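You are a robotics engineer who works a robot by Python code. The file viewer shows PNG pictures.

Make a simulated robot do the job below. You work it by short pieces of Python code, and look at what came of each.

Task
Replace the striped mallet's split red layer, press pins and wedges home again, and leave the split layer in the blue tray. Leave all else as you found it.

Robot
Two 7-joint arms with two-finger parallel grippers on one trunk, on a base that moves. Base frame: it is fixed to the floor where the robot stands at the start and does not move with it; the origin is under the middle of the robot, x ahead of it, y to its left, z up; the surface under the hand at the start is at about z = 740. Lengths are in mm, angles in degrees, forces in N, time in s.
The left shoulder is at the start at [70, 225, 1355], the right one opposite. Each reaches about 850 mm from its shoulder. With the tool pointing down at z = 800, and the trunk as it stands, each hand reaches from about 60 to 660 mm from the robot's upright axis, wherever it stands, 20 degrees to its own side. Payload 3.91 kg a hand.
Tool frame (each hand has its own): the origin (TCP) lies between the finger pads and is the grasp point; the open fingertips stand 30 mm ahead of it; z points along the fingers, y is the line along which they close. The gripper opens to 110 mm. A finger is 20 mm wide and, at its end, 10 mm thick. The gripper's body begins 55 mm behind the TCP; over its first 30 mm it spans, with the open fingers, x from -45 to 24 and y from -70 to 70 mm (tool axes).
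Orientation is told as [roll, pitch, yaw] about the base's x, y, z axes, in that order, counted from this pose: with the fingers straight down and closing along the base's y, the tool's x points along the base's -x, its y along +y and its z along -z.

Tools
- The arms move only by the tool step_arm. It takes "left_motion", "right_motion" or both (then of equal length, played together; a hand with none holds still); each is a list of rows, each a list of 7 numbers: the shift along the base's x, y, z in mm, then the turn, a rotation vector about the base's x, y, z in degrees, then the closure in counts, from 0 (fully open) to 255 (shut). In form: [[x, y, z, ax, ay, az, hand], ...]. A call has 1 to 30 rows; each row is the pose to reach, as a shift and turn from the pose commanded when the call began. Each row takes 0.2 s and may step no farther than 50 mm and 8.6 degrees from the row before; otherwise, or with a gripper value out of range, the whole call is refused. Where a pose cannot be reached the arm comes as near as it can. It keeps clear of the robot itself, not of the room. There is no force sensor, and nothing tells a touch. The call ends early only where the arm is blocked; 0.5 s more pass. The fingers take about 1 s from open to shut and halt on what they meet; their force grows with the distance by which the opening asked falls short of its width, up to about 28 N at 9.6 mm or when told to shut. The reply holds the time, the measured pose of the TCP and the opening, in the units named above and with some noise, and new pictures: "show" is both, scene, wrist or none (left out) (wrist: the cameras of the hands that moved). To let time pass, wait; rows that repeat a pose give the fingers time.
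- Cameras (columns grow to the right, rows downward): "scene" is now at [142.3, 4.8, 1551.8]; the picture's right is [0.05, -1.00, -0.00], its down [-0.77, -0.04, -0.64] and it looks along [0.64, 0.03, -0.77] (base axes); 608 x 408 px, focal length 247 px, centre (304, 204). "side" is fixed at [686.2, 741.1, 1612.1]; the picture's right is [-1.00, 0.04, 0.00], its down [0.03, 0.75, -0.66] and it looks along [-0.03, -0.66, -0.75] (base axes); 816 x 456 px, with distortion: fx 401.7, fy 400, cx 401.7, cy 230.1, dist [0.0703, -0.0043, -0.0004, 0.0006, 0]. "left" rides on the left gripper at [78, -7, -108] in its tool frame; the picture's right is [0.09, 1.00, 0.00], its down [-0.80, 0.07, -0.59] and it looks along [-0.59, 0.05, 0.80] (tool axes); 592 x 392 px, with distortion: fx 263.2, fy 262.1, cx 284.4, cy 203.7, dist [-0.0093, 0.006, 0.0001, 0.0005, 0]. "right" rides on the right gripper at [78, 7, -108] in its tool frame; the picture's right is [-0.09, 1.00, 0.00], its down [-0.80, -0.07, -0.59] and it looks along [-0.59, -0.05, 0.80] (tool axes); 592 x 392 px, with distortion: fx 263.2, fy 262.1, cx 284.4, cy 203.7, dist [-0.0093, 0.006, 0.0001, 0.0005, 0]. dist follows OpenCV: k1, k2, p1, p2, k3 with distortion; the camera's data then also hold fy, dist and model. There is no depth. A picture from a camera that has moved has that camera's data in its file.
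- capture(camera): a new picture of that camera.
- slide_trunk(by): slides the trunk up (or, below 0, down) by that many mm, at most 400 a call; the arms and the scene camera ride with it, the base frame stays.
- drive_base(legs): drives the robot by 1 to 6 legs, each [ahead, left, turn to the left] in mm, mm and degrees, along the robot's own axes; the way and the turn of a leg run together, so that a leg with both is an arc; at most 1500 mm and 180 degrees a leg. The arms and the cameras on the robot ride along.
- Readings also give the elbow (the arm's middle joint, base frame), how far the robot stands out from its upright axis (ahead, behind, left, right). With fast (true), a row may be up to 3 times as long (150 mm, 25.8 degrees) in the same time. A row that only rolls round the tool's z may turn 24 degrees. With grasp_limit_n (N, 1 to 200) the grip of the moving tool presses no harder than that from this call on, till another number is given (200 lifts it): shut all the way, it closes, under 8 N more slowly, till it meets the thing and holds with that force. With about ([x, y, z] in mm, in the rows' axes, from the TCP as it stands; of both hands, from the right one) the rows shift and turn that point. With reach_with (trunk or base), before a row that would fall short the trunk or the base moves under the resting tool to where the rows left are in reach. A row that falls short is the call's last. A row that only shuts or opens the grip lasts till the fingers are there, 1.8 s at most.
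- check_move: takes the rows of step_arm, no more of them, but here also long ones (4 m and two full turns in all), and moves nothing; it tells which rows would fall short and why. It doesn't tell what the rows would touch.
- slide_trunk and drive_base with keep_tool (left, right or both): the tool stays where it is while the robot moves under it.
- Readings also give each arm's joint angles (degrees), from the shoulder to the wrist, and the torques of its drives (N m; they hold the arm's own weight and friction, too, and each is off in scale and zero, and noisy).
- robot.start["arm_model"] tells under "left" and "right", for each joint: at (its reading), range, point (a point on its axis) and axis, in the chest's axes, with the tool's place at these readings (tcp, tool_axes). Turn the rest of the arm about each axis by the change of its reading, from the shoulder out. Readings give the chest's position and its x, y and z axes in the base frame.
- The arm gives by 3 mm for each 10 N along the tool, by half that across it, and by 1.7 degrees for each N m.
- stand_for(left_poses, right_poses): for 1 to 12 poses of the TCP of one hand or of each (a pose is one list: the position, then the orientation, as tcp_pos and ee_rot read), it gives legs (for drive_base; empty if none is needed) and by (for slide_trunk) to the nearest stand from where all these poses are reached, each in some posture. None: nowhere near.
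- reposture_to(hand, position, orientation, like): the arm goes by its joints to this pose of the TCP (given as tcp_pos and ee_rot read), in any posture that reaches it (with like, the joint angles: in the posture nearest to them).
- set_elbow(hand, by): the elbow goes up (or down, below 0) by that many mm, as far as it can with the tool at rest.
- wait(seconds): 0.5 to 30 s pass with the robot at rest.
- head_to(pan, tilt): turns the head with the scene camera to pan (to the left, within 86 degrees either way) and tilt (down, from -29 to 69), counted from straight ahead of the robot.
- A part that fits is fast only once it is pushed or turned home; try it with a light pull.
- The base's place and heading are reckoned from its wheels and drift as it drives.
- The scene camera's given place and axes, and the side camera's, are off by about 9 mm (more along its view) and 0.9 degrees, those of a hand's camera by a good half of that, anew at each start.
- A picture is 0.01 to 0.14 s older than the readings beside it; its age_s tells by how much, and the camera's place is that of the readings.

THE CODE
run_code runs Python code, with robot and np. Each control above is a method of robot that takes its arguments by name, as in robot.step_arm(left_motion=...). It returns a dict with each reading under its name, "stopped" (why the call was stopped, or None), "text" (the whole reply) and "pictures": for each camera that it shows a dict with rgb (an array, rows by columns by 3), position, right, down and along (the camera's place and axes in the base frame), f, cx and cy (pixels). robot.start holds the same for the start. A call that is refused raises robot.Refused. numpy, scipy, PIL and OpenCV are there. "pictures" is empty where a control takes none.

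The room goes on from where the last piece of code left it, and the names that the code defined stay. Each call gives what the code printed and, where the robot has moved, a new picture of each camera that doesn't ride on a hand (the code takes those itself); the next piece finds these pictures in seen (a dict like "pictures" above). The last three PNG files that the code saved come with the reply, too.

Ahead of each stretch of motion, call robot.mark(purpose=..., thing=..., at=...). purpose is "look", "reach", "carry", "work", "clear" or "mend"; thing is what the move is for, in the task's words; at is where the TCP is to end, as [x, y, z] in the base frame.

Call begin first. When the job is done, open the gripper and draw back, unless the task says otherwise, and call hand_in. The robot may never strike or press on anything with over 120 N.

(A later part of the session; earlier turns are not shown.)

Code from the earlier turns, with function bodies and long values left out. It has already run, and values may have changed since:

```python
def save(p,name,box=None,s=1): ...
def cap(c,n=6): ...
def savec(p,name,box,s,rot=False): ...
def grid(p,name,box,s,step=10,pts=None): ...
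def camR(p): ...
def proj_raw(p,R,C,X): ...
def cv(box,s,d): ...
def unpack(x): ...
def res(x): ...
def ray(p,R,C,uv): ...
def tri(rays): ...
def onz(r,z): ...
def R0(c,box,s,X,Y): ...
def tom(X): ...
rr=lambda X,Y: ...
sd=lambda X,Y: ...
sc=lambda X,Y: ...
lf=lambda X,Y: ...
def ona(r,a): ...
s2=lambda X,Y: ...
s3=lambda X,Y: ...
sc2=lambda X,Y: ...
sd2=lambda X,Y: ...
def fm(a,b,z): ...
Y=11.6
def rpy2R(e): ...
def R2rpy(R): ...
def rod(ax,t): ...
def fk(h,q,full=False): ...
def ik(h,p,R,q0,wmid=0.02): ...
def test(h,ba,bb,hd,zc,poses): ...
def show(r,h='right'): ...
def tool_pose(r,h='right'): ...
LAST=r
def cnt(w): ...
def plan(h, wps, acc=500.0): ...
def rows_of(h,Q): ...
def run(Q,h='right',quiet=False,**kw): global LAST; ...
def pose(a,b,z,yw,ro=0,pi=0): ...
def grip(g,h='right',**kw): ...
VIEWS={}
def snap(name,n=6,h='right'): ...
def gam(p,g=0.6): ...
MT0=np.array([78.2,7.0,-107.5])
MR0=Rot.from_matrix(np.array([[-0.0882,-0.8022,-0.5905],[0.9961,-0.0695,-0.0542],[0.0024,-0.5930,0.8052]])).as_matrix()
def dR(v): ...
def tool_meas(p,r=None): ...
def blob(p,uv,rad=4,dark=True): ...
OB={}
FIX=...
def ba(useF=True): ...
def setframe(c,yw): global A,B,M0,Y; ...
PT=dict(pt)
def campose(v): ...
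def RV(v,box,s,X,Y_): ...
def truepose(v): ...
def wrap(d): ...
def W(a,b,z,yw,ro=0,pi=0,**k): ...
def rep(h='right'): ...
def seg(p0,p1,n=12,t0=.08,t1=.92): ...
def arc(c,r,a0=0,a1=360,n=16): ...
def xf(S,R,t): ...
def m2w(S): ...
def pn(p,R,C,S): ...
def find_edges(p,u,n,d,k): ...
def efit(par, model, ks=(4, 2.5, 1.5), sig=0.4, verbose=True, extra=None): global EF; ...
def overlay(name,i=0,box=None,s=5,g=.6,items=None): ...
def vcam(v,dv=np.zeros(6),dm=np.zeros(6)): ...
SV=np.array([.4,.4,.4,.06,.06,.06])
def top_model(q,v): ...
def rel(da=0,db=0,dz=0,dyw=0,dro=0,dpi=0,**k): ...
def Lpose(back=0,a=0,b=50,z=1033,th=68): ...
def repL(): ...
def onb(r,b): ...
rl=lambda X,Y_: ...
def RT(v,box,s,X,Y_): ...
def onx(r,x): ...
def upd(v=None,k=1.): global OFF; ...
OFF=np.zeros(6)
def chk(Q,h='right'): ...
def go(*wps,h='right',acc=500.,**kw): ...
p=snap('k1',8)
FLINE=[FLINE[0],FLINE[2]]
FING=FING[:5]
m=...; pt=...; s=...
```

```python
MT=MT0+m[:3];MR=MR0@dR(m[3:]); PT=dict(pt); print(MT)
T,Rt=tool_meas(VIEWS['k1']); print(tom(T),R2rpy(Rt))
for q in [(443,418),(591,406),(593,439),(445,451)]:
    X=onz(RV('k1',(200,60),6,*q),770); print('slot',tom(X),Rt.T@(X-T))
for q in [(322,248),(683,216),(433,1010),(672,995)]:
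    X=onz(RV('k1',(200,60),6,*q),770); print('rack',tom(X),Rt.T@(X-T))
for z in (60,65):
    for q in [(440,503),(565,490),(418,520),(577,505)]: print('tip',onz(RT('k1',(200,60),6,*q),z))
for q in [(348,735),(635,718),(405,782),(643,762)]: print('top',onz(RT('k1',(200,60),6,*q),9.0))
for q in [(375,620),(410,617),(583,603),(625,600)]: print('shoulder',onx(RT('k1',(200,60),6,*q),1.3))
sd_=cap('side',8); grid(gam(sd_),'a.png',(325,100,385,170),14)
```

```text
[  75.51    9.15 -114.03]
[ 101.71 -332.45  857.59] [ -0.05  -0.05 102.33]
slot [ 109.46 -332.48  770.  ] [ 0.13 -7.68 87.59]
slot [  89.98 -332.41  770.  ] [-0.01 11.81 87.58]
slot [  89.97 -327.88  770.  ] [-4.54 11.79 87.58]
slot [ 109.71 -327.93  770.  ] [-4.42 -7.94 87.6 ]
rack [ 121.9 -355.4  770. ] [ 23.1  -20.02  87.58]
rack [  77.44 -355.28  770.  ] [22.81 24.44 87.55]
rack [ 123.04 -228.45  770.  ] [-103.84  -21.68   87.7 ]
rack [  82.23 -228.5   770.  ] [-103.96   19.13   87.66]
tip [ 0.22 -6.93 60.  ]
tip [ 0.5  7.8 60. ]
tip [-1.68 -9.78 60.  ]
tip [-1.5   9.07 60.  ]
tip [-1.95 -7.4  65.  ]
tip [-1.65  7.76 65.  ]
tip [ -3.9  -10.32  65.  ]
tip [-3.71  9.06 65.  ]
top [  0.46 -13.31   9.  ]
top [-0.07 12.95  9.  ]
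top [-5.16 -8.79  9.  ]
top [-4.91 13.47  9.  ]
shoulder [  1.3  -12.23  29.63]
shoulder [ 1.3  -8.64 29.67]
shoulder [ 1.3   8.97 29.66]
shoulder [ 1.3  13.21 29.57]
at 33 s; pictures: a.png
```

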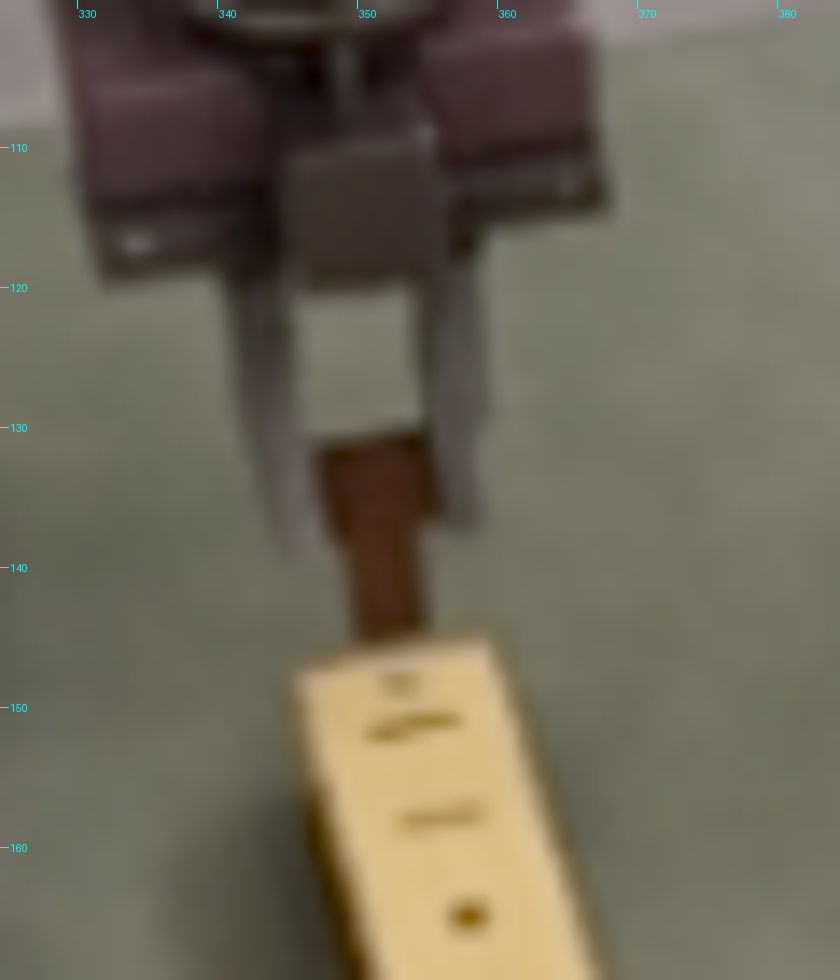

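```python
go(rel(da=-1.9,dz=-20,dyw=-.2,v=50))
p=snap('k2',8); print(tom(truepose('k2')[:3]),truepose('k2')[3:])
grid(gam(p,.7),'a.png',(240,90,330,200),10)
def rack_model(q,parts):
    z=770.;S=[]
    if 'end' in parts: S+=[seg((78,-355.3,z),(122,-355.3,z)),seg((77.7,-355.3,z),(77.7,-325,z)),seg((122,-355.3,z),(122,-325,z))]
    if 's2' in parts: S+=[seg((90,-332.45,z),(109.6,-332.45,z))]
    return np.vstack(S)
T,Rt=tool_meas(p)
for q in [(322,248)]: pass
q=efit(dict(d=([0,0,0],[1,1,.4])),lambda q:[(*vcam('k2',np.r_[q['d'],0,0,0]),m2w(rack_model(q,['end','s2'])))])
print('true tool',tom(T+q['d']))
```

```text
t 34.2 aim [  99.81 -332.45  837.59] meas [  98.99 -333.41  838.8 ] rot [-0.1 -0.2] 89.7 open 26.9 tq [9.9, -0.37, 6.38, 0.05, -0.11, 0.06, 0.01]
[  98.4  -332.78  838.5 ] [  0.03  -0.22 101.83]
  d [-0.73 -0.47 -0.09] +- [0.06 0.12 0.3 ]
  n [(48, 48)] med px [0.1]
true tool [  97.58 -333.09  838.41]
at 34 s; pictures: scene, side, a.png
```

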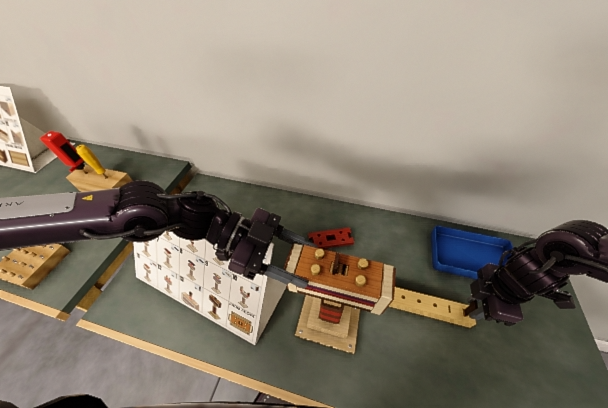

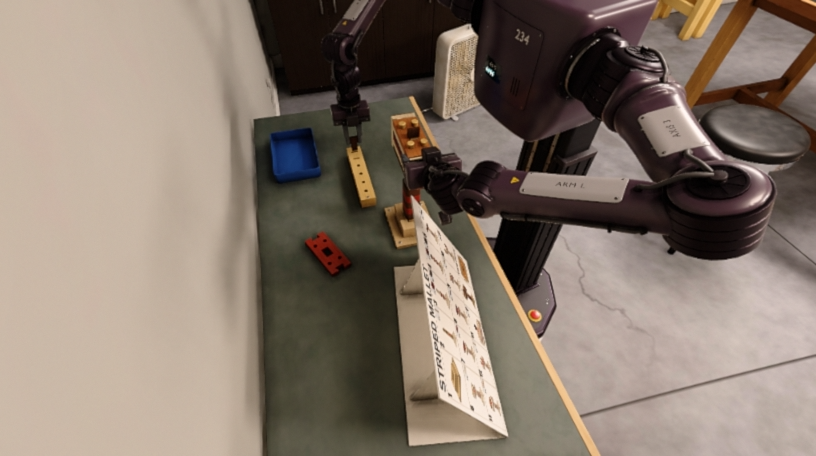

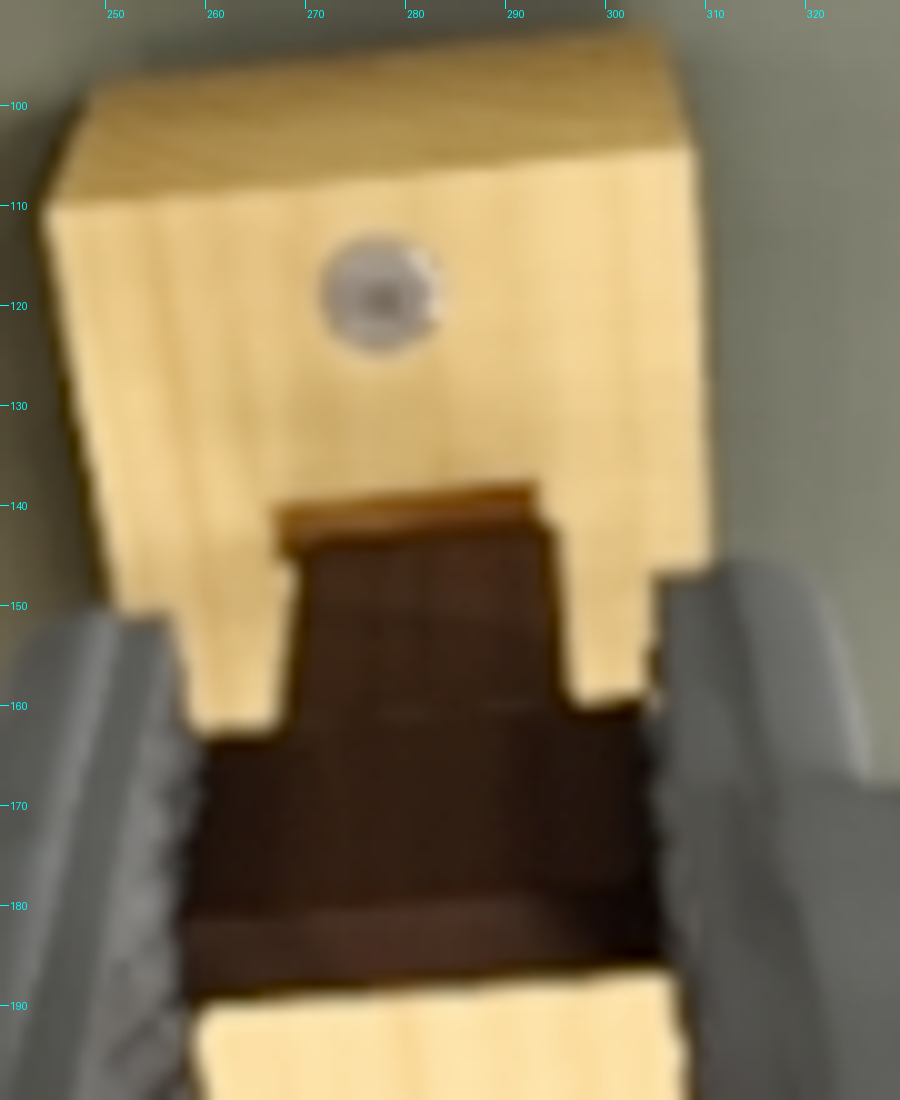

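```python
def rackloc(name,parts=['end','s2'],n=6):
    p=snap(name,n); T,Rt=tool_meas(p)
    q=efit(dict(d=([0,0,0],[1,1,.4])),lambda q:[(*vcam(name,np.r_[q['d'],0,0,0]),m2w(rack_model(q,parts)))],verbose=False)
    p['true']=np.r_[T+q['d'],R2rpy(Rt)]
    print('true tool',tom(T+q['d']),R2rpy(Rt)-[0,0,Y],'d',q['d'],'q',LAST['right_joint angles']); return p
go(rel(da=2.0,db=.5,dz=-2.5,v=15))
p=rackloc('k3'); grid(gam(p,.7),'a.png',(240,90,330,200),10)
```

```text
t 35.0 aim [ 101.81 -331.95  835.09] meas [ 100.39 -333.1   835.  ] rot [ 0.  -0.2] 89.7 open 26.9 tq [9.9, 0.02, 6.75, 0.19, -0.14, 0.03, 0.03]
true tool [ 100.4  -332.56  835.3 ] [ 0.1  -0.25 89.7 ] d [ 0.01 -0.27  0.38] q [97.4, 80.4, -127.2, 110.4, -61.2, -8.8, 39.3]
at 35 s; pictures: scene, side, a.png
```

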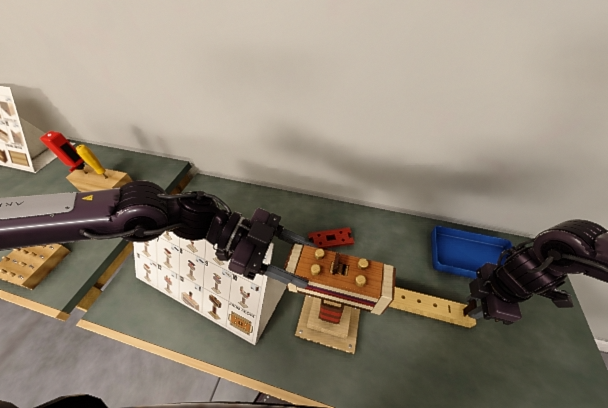

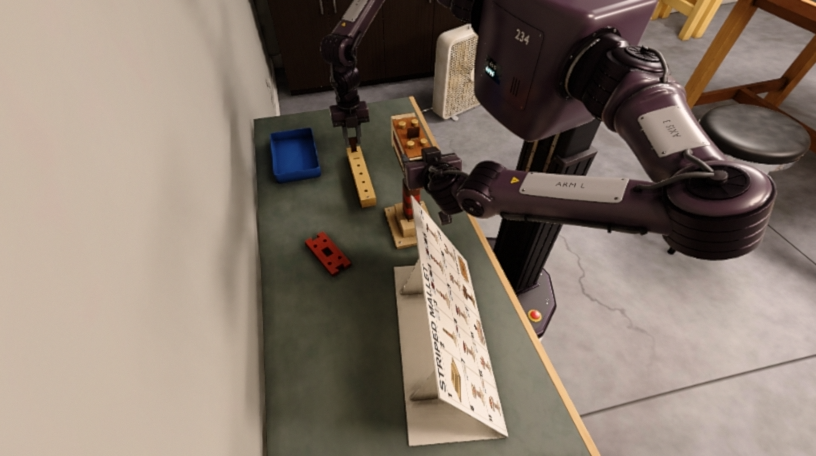

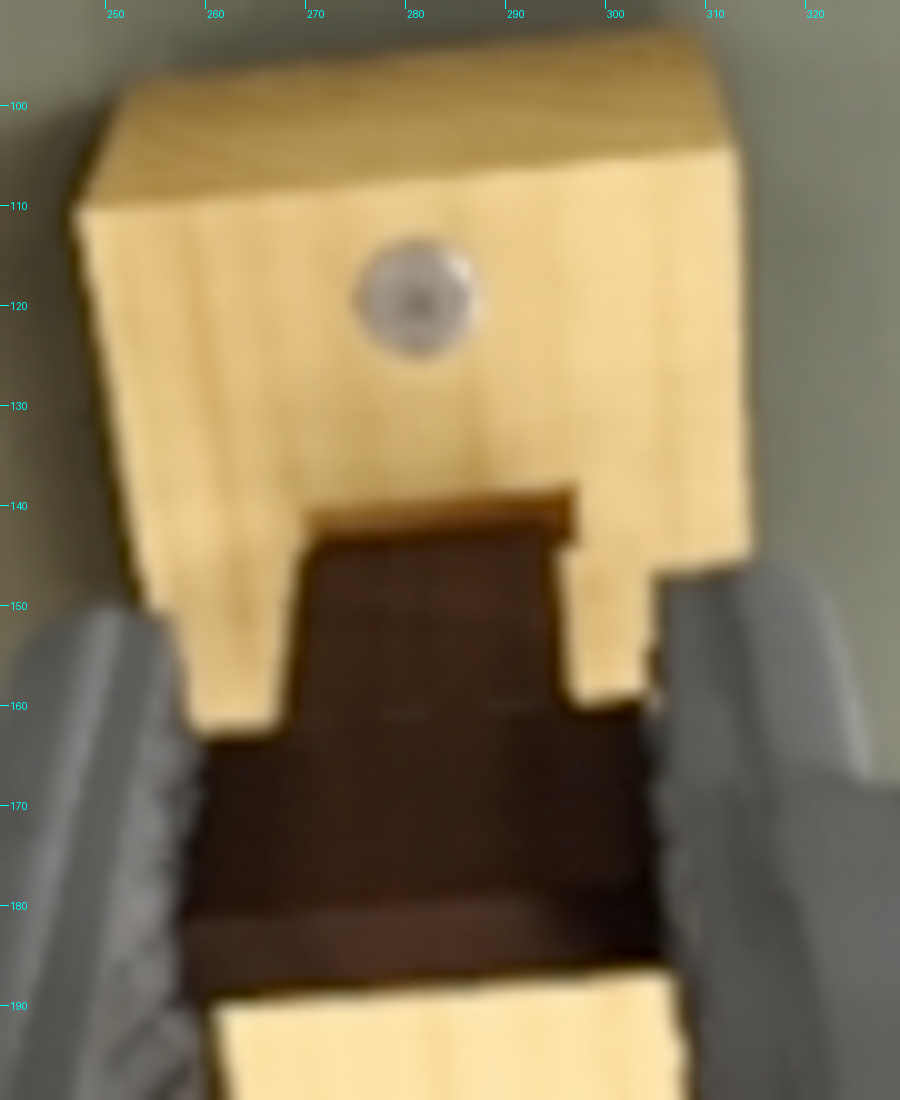

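```python
go(rel(da=-.6,dz=-3,v=15),rel(da=-.6,dz=-14,v=20))
p=rackloc('k4',['end']); grid(gam(p,.7),'a.png',(240,90,330,200),10)
```

```text
t 36.3 aim [ 101.21 -331.95  821.09] meas [  98.97 -332.08  821.7 ] rot [ 0.  -0.2] 89.7 open 26.9 tq [9.61, 0.91, 5.77, 0.15, 0.01, -0.09, 0.1]
true tool [  99.1  -333.15  822.43] [ 0.09 -0.19 89.68] d [ 0.28 -0.86  0.11] q [92.8, 79.7, -124.7, 109.2, -59.2, -9.5, 38.7]
at 36 s; pictures: scene, side, a.png
```

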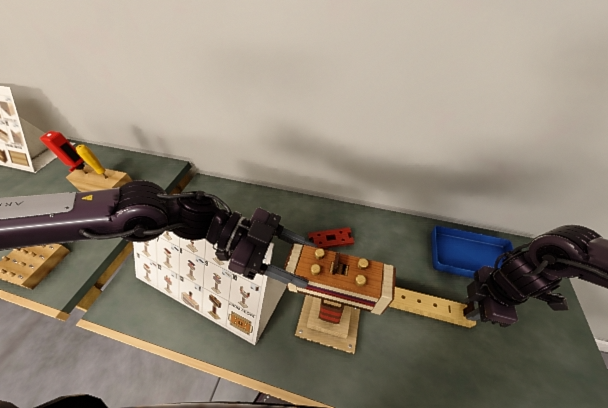

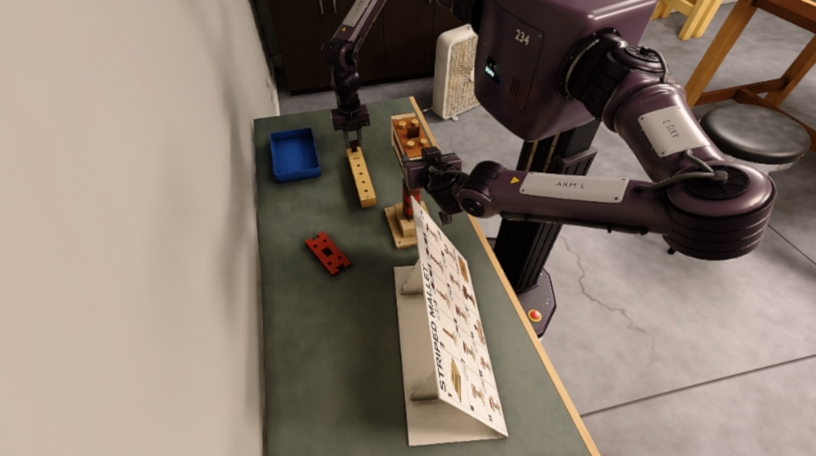

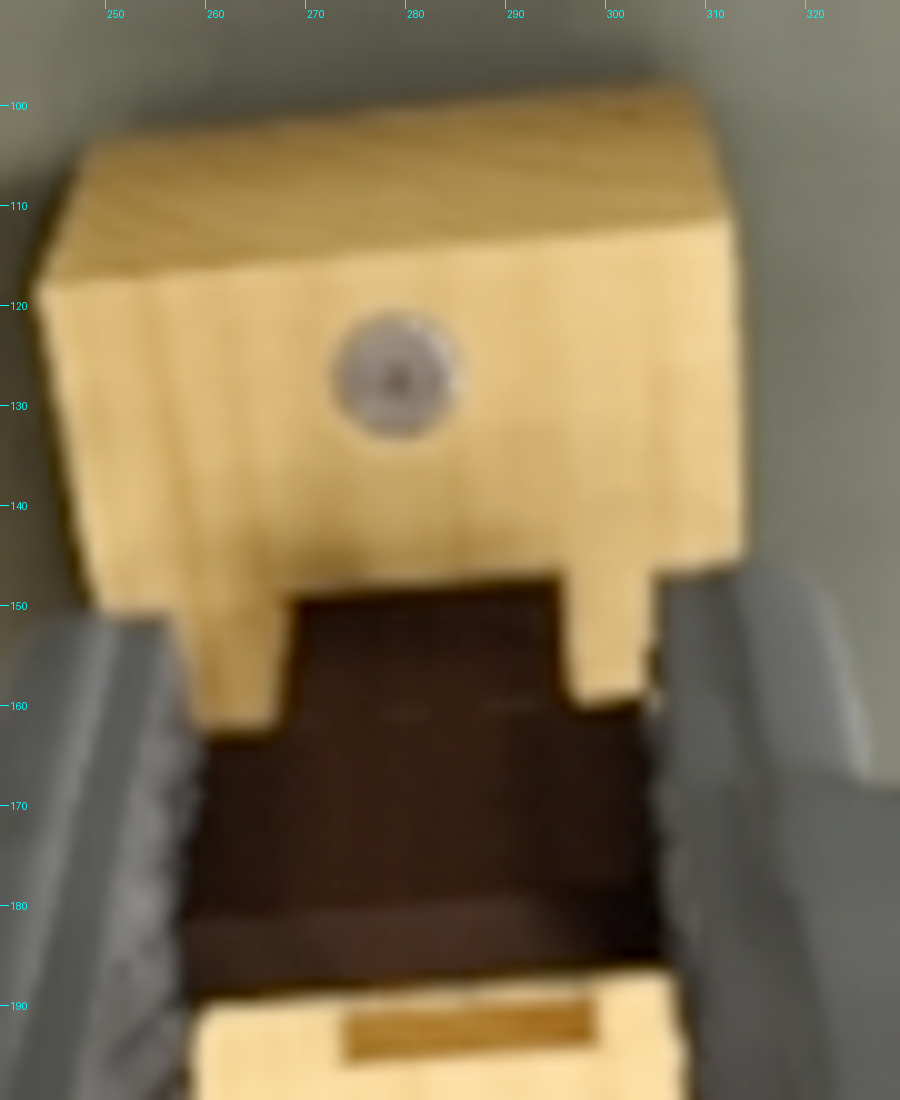

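```python
go(rel(da=.4,db=.3,dz=-7,v=15))
p=rackloc('k5',['end']); grid(gam(p,.7),'a.png',(240,90,330,200),10)
```

```text
t 37.2 aim [ 101.61 -331.65  814.09] meas [ 101.32 -332.07  814.6 ] rot [ 0.3 -0.1] 89.6 open 26.9 tq [10.65, -0.06, 6.59, -0.66, 0.1, -0.03, 0.09]
true tool [ 100.51 -332.54  814.8 ] [ 0.3  -0.13 89.63] d [-0.08 -0.39 -0.12] q [91.6, 78.5, -125.0, 108.0, -57.8, -9.5, 38.6]
at 37 s; pictures: scene, side, a.png
```

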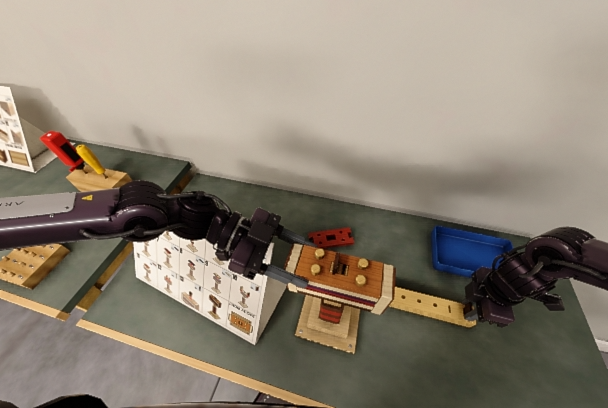

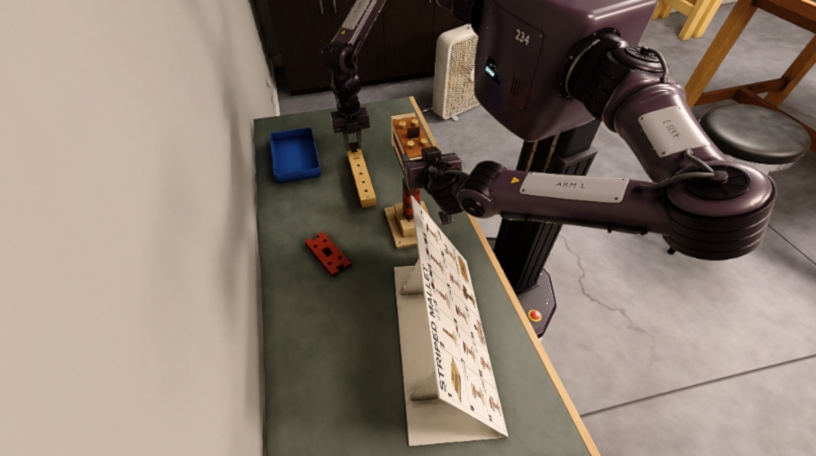

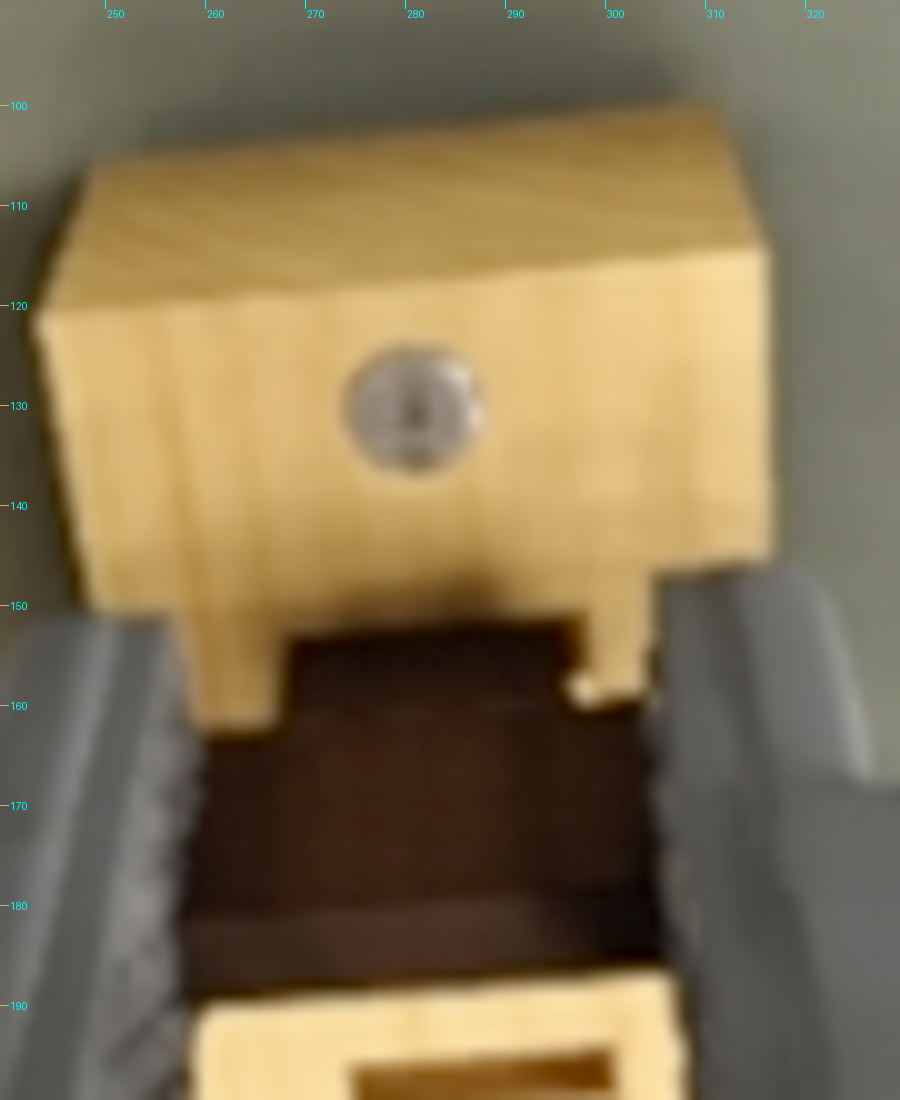

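```python
go(rel(dz=-3.5,v=15))
p=rackloc('k6',['end'])
robot.mark(purpose='clear',thing='right wedge',at=list(fm(100,-332,860)))
grip(cnt(42))
p=rackloc('k7',['end']); grid(gam(p,.7),'a.png',(240,90,330,200),10)
```

```text
t 38.1 aim [ 101.61 -331.65  810.59] meas [  99.99 -332.09  810.4 ] rot [ 0.3 -0.1] 89.6 open 26.9 tq [10.22, -0.02, 6.63, -1.23, 0.47, -0.2, -0.01]
true tool [ 100.52 -332.01  810.81] [ 0.33 -0.16 89.66] d [ 0.38 -0.39  0.27] q [91.1, 78.0, -125.2, 107.5, -57.1, -9.4, 38.6]
t 39.4 aim [ 101.61 -331.65  810.59] meas [ 101.53 -331.09  807.9 ] rot [-0.2  0.1] 89.7 open 41.9 tq [9.24, 0.16, 6.28, 0.06, -0.14, -0.05, 0.1]
true tool [ 100.86 -331.03  808.61] [-0.11  0.05 89.67] d [-0.59 -0.11  0.79] q [90.7, 77.8, -125.2, 107.7, -56.6, -10.0, 38.8]
at 39 s; pictures: scene, side, a.png
```

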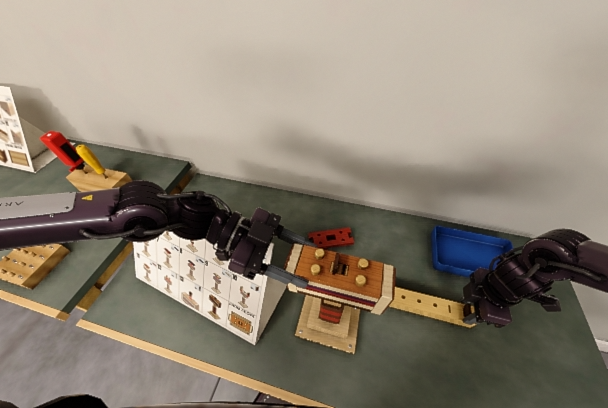

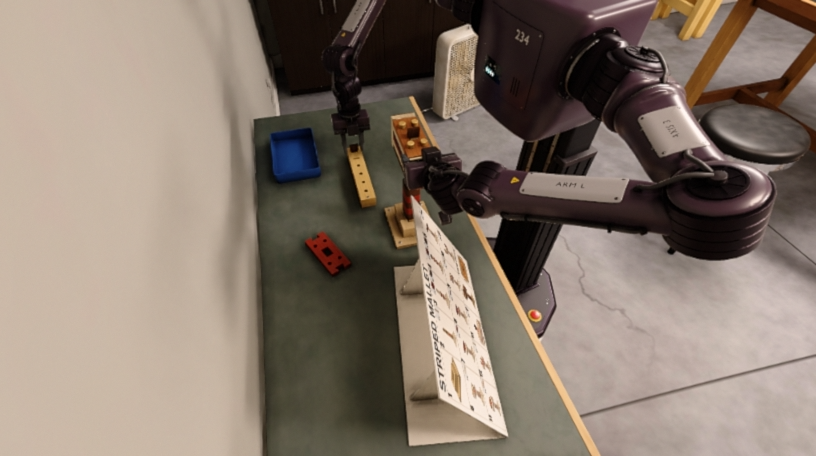

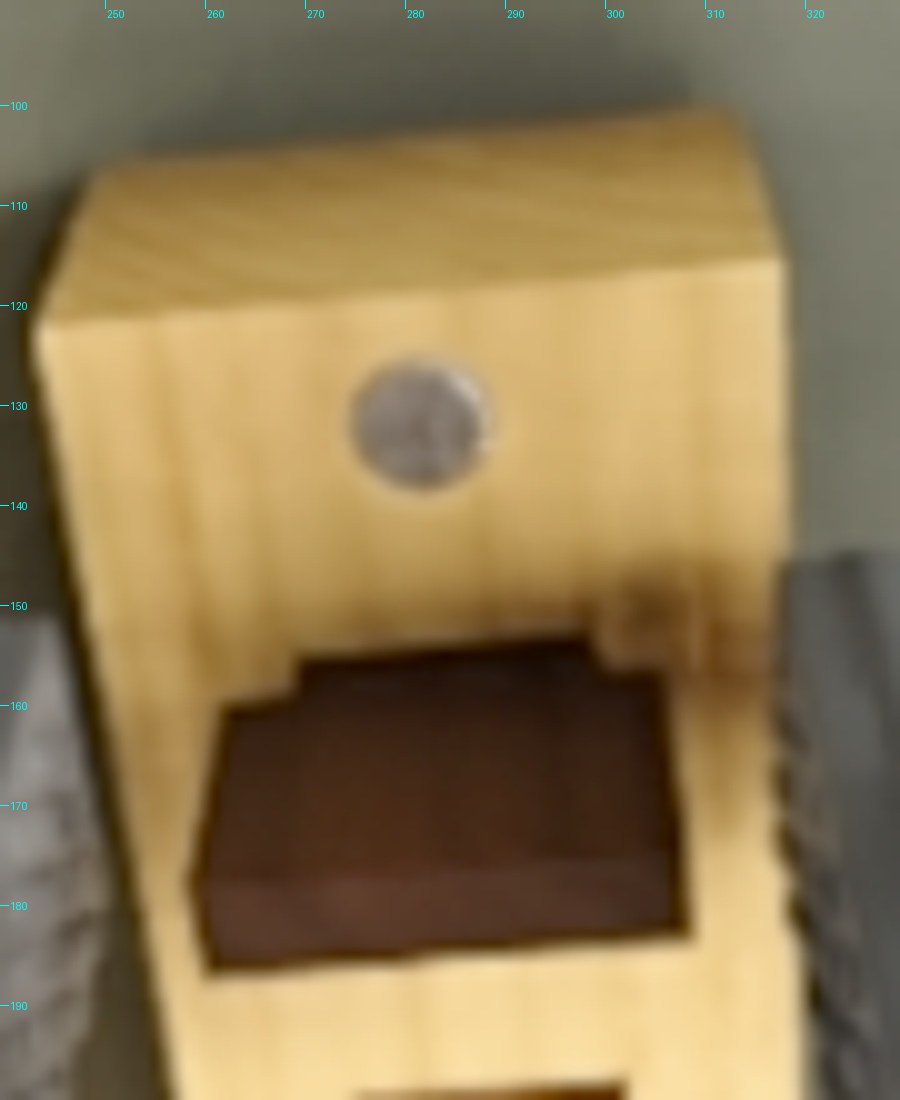

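```python
for z in (799,801):
    print([tom(onz(RV('k7',(240,90),10,*q),z)) for q in [(190,880),(685,858),(692,940),(207,978)]])
upd('k7'); print(OFF)
robot.mark(purpose='reach',thing='left wedge',at=list(fm(0,7.5,1084)))
go(W(100.8,-331,875,90,r=35,v=150),W(120,-170,1090,90,r=90),W(0,7.5,1145,90,r=32),W(0,7.5,1090,90,v=90))
p=snap('w2a',8); print(tom(truepose('w2a')[:3]),truepose('w2a')[3:],upd('w2a'),LAST['right_joint angles'])
grid(gam(p),'a.png',(180,0,400,240),5)
```

```text
[array([ 113.75, -334.48,  799.  ]), array([  86.98, -333.34,  799.  ]), array([  86.83, -328.07,  799.  ]), array([ 113.8, -328.1,  799. ])]
[array([ 113.39, -335.65,  801.  ]), array([  87.06, -334.53,  801.  ]), array([  86.91, -329.35,  801.  ]), array([ 113.44, -329.37,  801.  ])]
[-0.71  3.58 -3.17 -0.11  0.05 -0.13]
t 44.2 aim [  -0.     7.5 1090. ] meas [   0.27    7.56 1091.5 ] rot [0.  0.1] 90.2 open 41.9 tq [12.13, 2.79, 5.25, -5.06, -0.07, 0.03, 0.08]
[  -0.2     7.6  1091.37] [  0.09   0.04 102.28] [-0.93  3.64 -1.81 -0.03  0.09  0.05] [133.0, 22.5, -106.1, 127.6, -66.1, 31.8, 117.7]
at 44 s; pictures: scene, side, a.png
```

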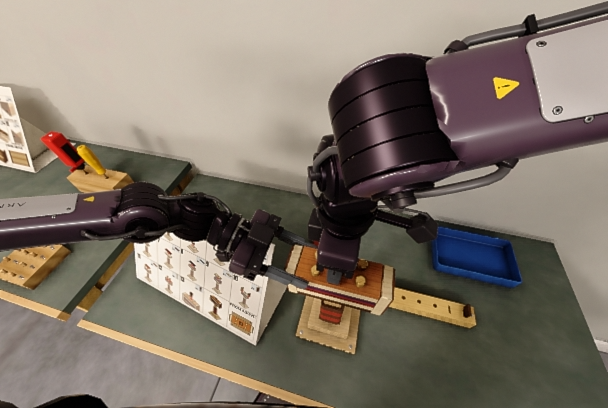

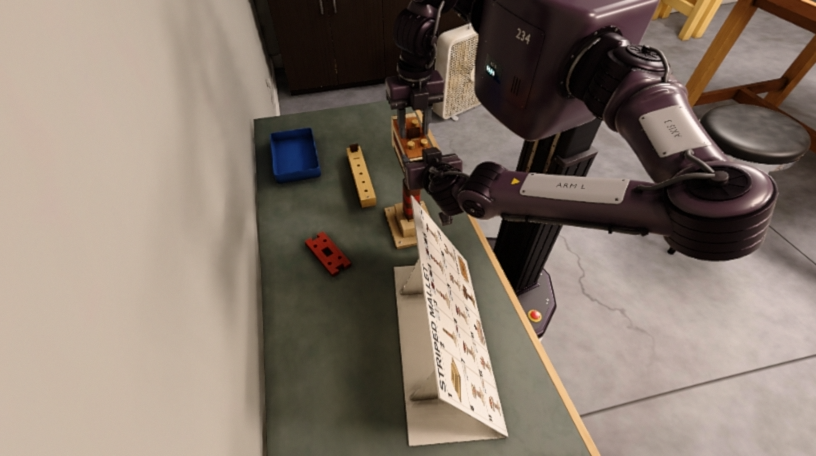

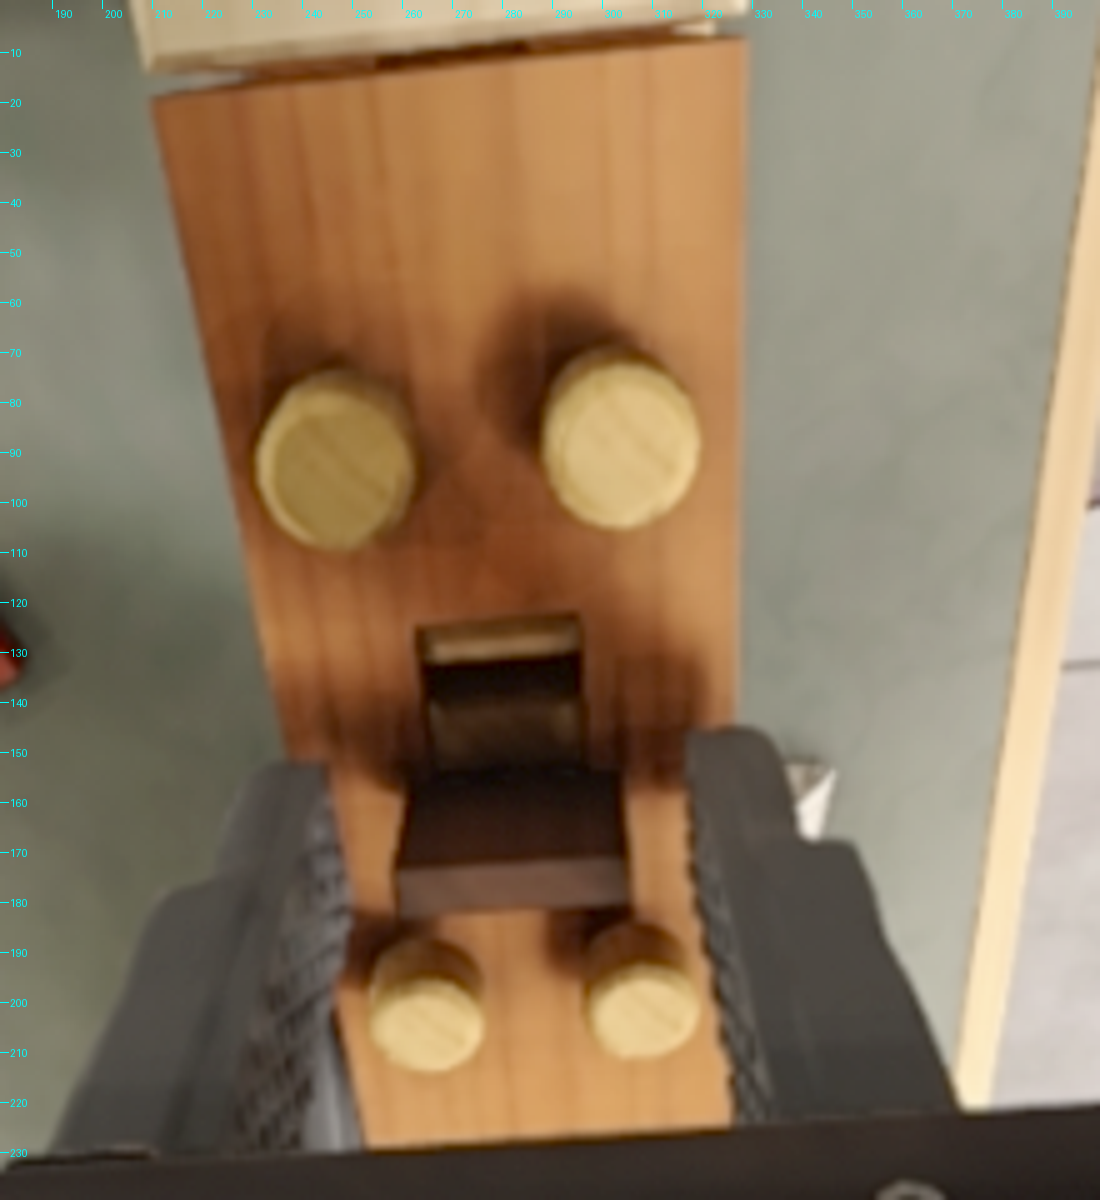

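```python
def top_model(q,v,c,pins=('FR','NR','FL','NL'),wedge=None,blim=(-68,-25)):
    w,z=q['w'],q['z']; S=[seg((w,blim[0],z),(w,blim[1],z),16),seg((-w,blim[0],z),(-w,blim[1],z),16)]
    for k in pins: S.append(arc(((1 if k[0]=='F' else -1)*q['pa'],(1 if k[1]=='L' else -1)*q['pb'],q['pz']),q['pr'],0,180,10))
    zw=q['wz'];b=q['wb'];t=q['wt'];ww=q['ww']
    for sb in wedge or []:
        for bb in(sb*b-t,sb*b+t): S.append(seg((-ww,bb,zw),(ww,bb,zw),8))
        S+=[seg((-ww,sb*b-t,zw),(-ww,sb*b+t,zw),3,.25,.75),seg((ww,sb*b-t,zw),(ww,sb*b+t,zw),3,.25,.75)]
    return m2w(xf(np.vstack(S),dR([0,0,c[3]]),c[:3]))
SC=[2,2,1e-3,1]
q=efit(dict(c=([0,0,0,0],SC),c2=([0,1,0,0],[2,2,.5,1]),w=(28.8,1),z=(1049,3),pa=(15,1),pb=(36.9,1),pz=(1060.5,3),pr=(8,1),wz=(1074.8,3),wb=(7.4,1),wt=(3.2,1),ww=(13.9,1),v2=(np.zeros(6),SV),v3=(np.zeros(6),SV),w2a=(np.zeros(6),SV)),
  lambda q:[(*vcam('v2',q['v2']),top_model(q,'v2',q['c'],wedge=[-1,1],blim=(-68,10))),(*vcam('v3',q['v3']),top_model(q,'v3',q['c'],pins=('FR','NR'),wedge=[-1])),(*vcam('w2a',q['w2a']),top_model(q,'w2a',q['c2'],wedge=[1],blim=(-68,-10)))])
DIM=dict(q); overlay('a.png',2)
print(tom(VIEWS['w2a']['tm'][0]+q['w2a'][:3]))
```

```text
c [ 0.03  0.21 -0.   -0.31] +- [0.3  0.67 0.   0.09]
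  c2 [-0.23  1.89  0.42 -0.33] +- [0.4  0.65 0.37 0.1 ]
  w 28.72 +- 0.22
  z 1049.71 +- 1.28
  pa 14.88 +- 0.12
  pb 36.67 +- 0.27
  pz 1060.63 +- 1.17
  pr 7.94 +- 0.08
  wz 1075.03 +- 1.06
  wb 7.33 +- 0.07
  wt 3.17 +- 0.05
  ww 13.89 +- 0.12
  v2 [-0.11  0.75  0.11  0.    0.   -0.02] +- [0.29 0.29 0.34 0.06 0.06 0.06]
  v3 [ 0.11 -0.76  0.14 -0.01 -0.02  0.02] +- [0.29 0.3  0.31 0.06 0.06 0.06]
  w2a [ 0.02 -0.03 -0.27  0.03  0.01  0.  ] +- [0.39 0.39 0.34 0.06 0.06 0.06]
  n [(115, 116), (72, 74), (93, 94)] med px [0.13, 0.09, 0.13]
a.png (198, 7, 344, 229) 5
[  -0.19    7.57 1091.1 ]
at 44 s; pictures: a.png
```

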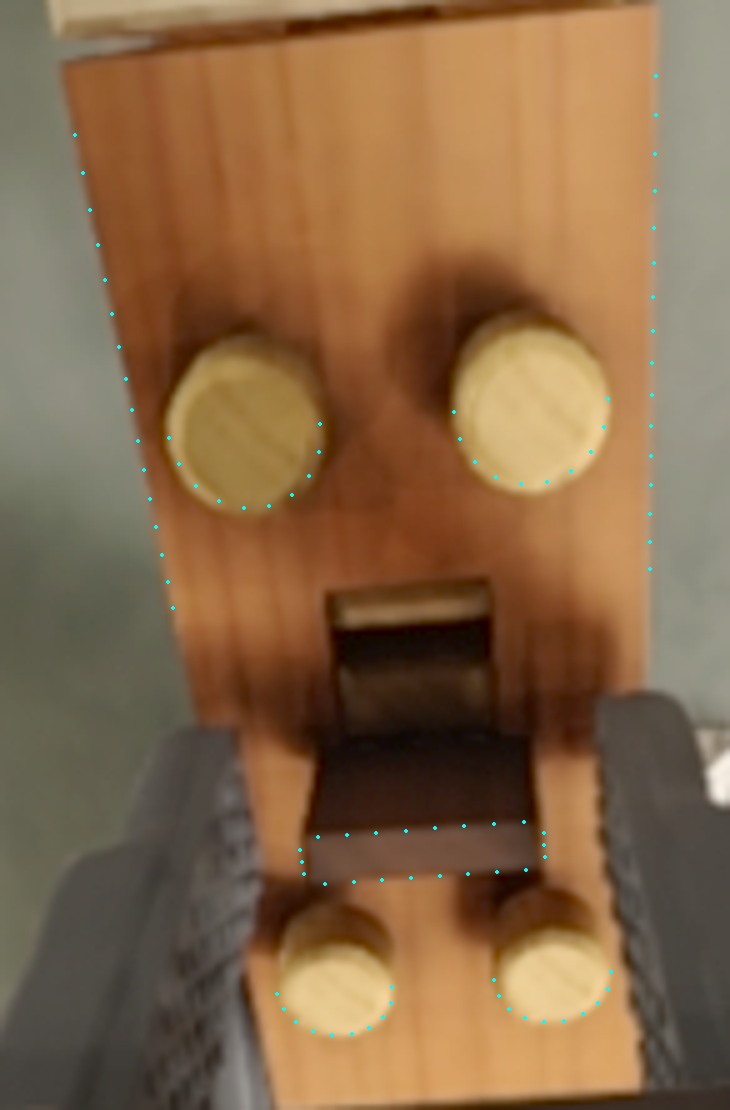

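```python
go(rel(db=1.0,dz=-7,dyw=-.3,v=30))
robot.mark(purpose='work',thing='left wedge (pull out)',at=list(fm(0,9,1140)))
grip(255); p=snap('w2g',6)
go(rel(dz=16,v=20),rel(dz=58,v=70));repL()
p=snap('w2o',8)
grid(gam(p,.5),'a.png',(220,80,340,230),8)
grid(cap('left',4),'b.png',(180,160,380,270),6)
```

```text
t 45.0 aim [  -0.2     8.6  1084.37] meas [   0.12    9.23 1083.6 ] rot [0.1 0.3] 89.7 open 41.9 tq [11.78, 1.98, 5.19, -5.68, -0.1, 0.01, 0.12]
t 46.0 aim [  -0.2     8.6  1084.37] meas [   0.22    9.21 1084.  ] rot [0.2 0.4] 89.7 open 26.7 tq [11.71, 3.31, 4.74, -5.53, -0.24, -0.09, 0.07]
t 48.0 aim [  -0.2     8.6  1142.37] meas [  -1.45    8.13 1142.6 ] rot [0.2 0.4] 89.7 open 26.7 tq [11.88, 1.93, 5.33, -6.34, -0.19, 0.05, 0.05]
L t 48.0 cmd [   1.7    77.82 1041.24] meas [  -0.67   77.61 1043.1 ] rot [0.3, -68.5, -78.4] open 57.7 tq [6.81, -1.72, 5.54, -0.07, 0.49, 0.06, 0.03] q [100.6, 64.4, -122.3, 127.5, -13.0, 33.3, 61.0]
at 48 s; pictures: scene, side, a.png, b.png
```

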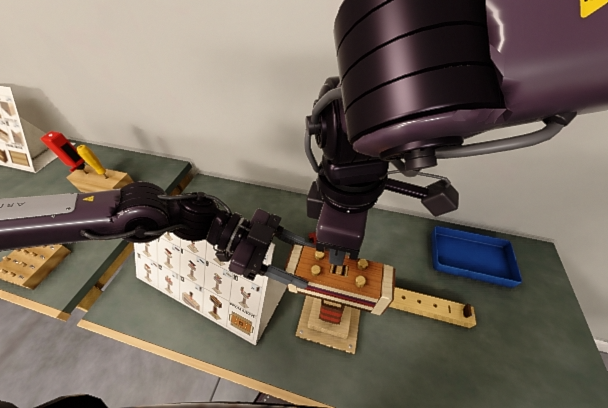

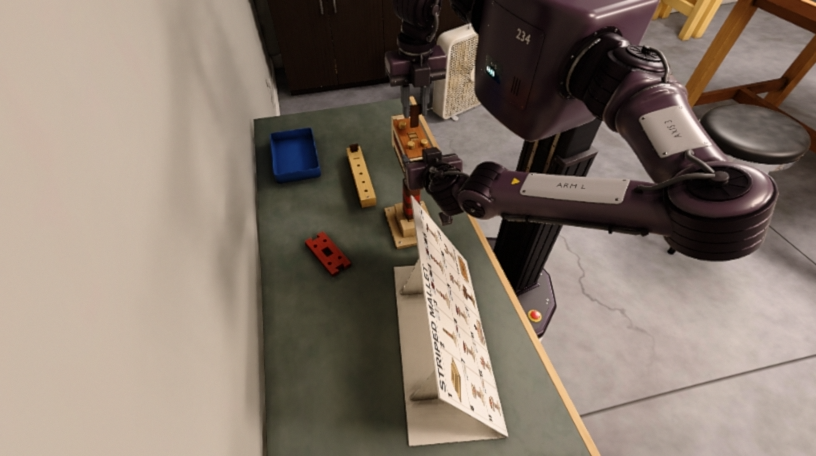

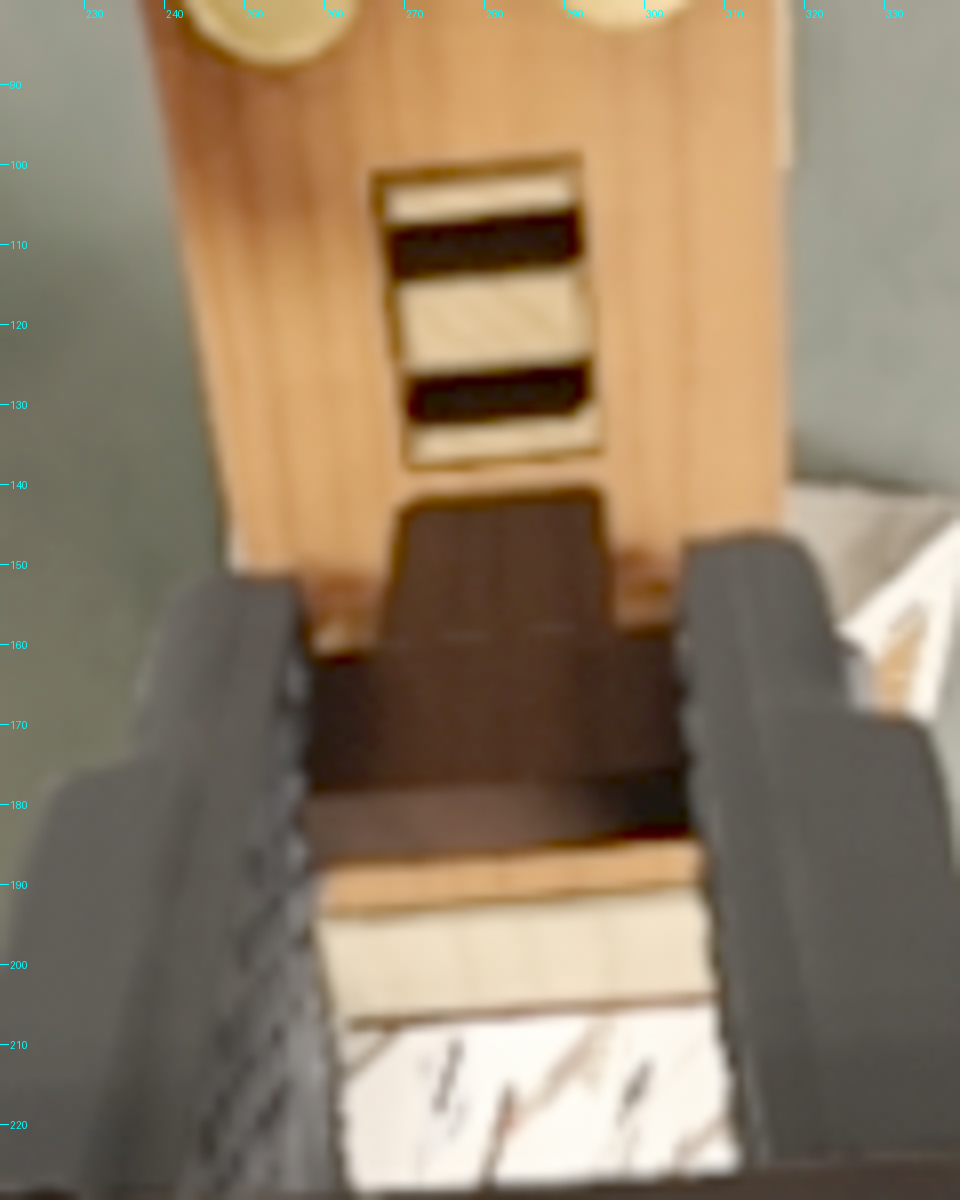

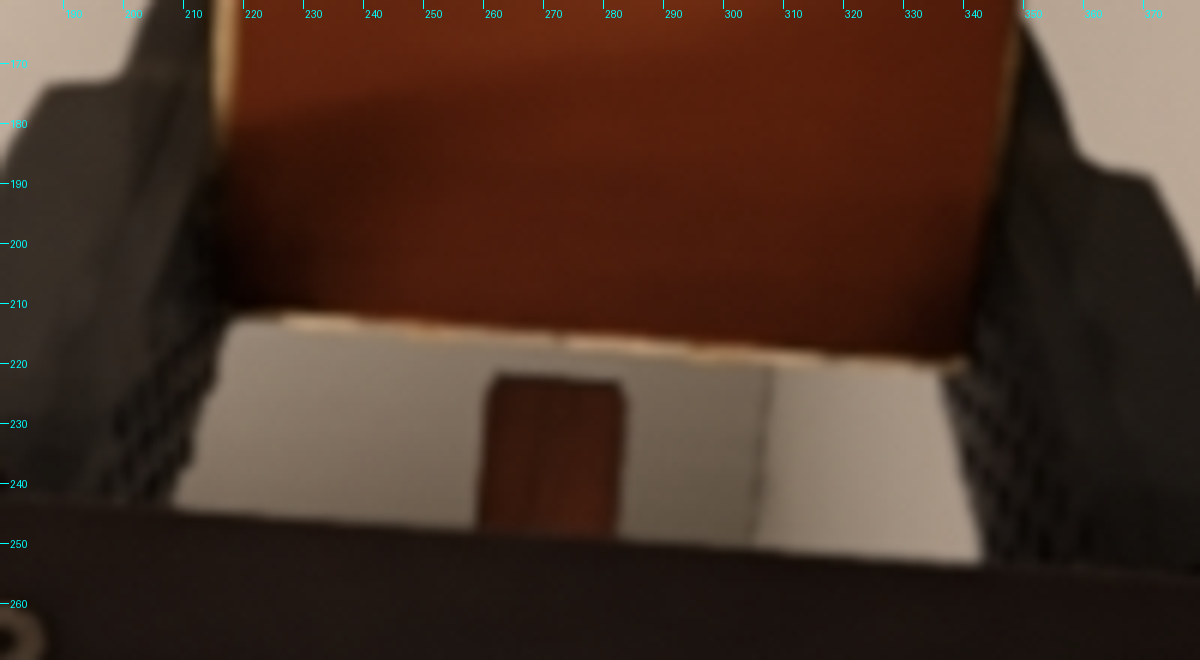

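```python
def wedge_S(q,top=True):
    # wedge frame = tool axes, origin top centre of head; c=(x,y,z), t=tilt about tool y (deg)
    S=[seg((3.17,-10,0),(3.17,10,0),8),seg((-3.17,-8,0),(-3.17,11,0),8),seg((q['tx'],-6,q['L']),(q['tx'],6,q['L']),8)]
    for s_ in(1,-1):
        S+=[seg((3.17,s_*9.6,q['H']),(3.17,s_*12,q['H']),3),seg((2.7,s_*q['bw'],26),(1.5,s_*q['bw'],47),8)]
    return xf(np.vstack(S),dR([q['r'],q['t'],0]),q['c'])
def wedge_fit(v,x0,z0,fix=True):
    e=1e-3 if fix else 1
    return efit(dict(c=([x0,0,z0],[1.5,.5,.6]),t=(0,.7),r=(0,.3),L=(WD['L'],e*.3),tx=(WD['tx'],e*.3),H=(WD['H'],e*2),bw=(WD['bw'],e)),lambda q:[(VIEWS[v],MR,MT,wedge_S(q))],ks=(3,2,1.5),verbose=not fix)
WD=dict(L=55,tx=1.0,H=19,bw=9)
q1=wedge_fit('k1',-2.3,9,False); overlay('a.png',0,(240,120,330,200),10); WD.update({k:q1[k] for k in WD})
q2=wedge_fit('w2o',-1,8.6); print(q2); overlay('b.png',0,(240,120,330,200),10)
def wtip(q): return dR([q['r'],q['t'],0])@np.array([0,0,q['L']])+q['c']
print(wtip(q1),wtip(q2))
```

```text
c [-2.39 -0.22  9.24] +- [0.37 0.17 0.56]
  t 0.15 +- 0.35
  r 0.08 +- 0.25
  L 54.95 +- 0.3
  tx 0.87 +- 0.27
  H 21.83 +- 0.34
  bw 9.26 +- 0.08
  n [(45, 46)] med px [0.11]
a.png (240, 120, 330, 200) 10
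{'c': array([-0.68, -0.16,  8.52]), 't': np.float64(0.019573043703161312), 'r': np.float64(0.16046265778651111), 'L': np.float64(54.94567095094716), 'tx': np.float64(0.8749792899763673), 'H': np.float64(21.830575786191655), 'bw': np.float64(9.25910352915816)}
b.png (240, 120, 330, 200) 10
[-2.25 -0.29 64.18] [-0.66 -0.31 63.47]
at 48 s; pictures: a.png, b.png
```

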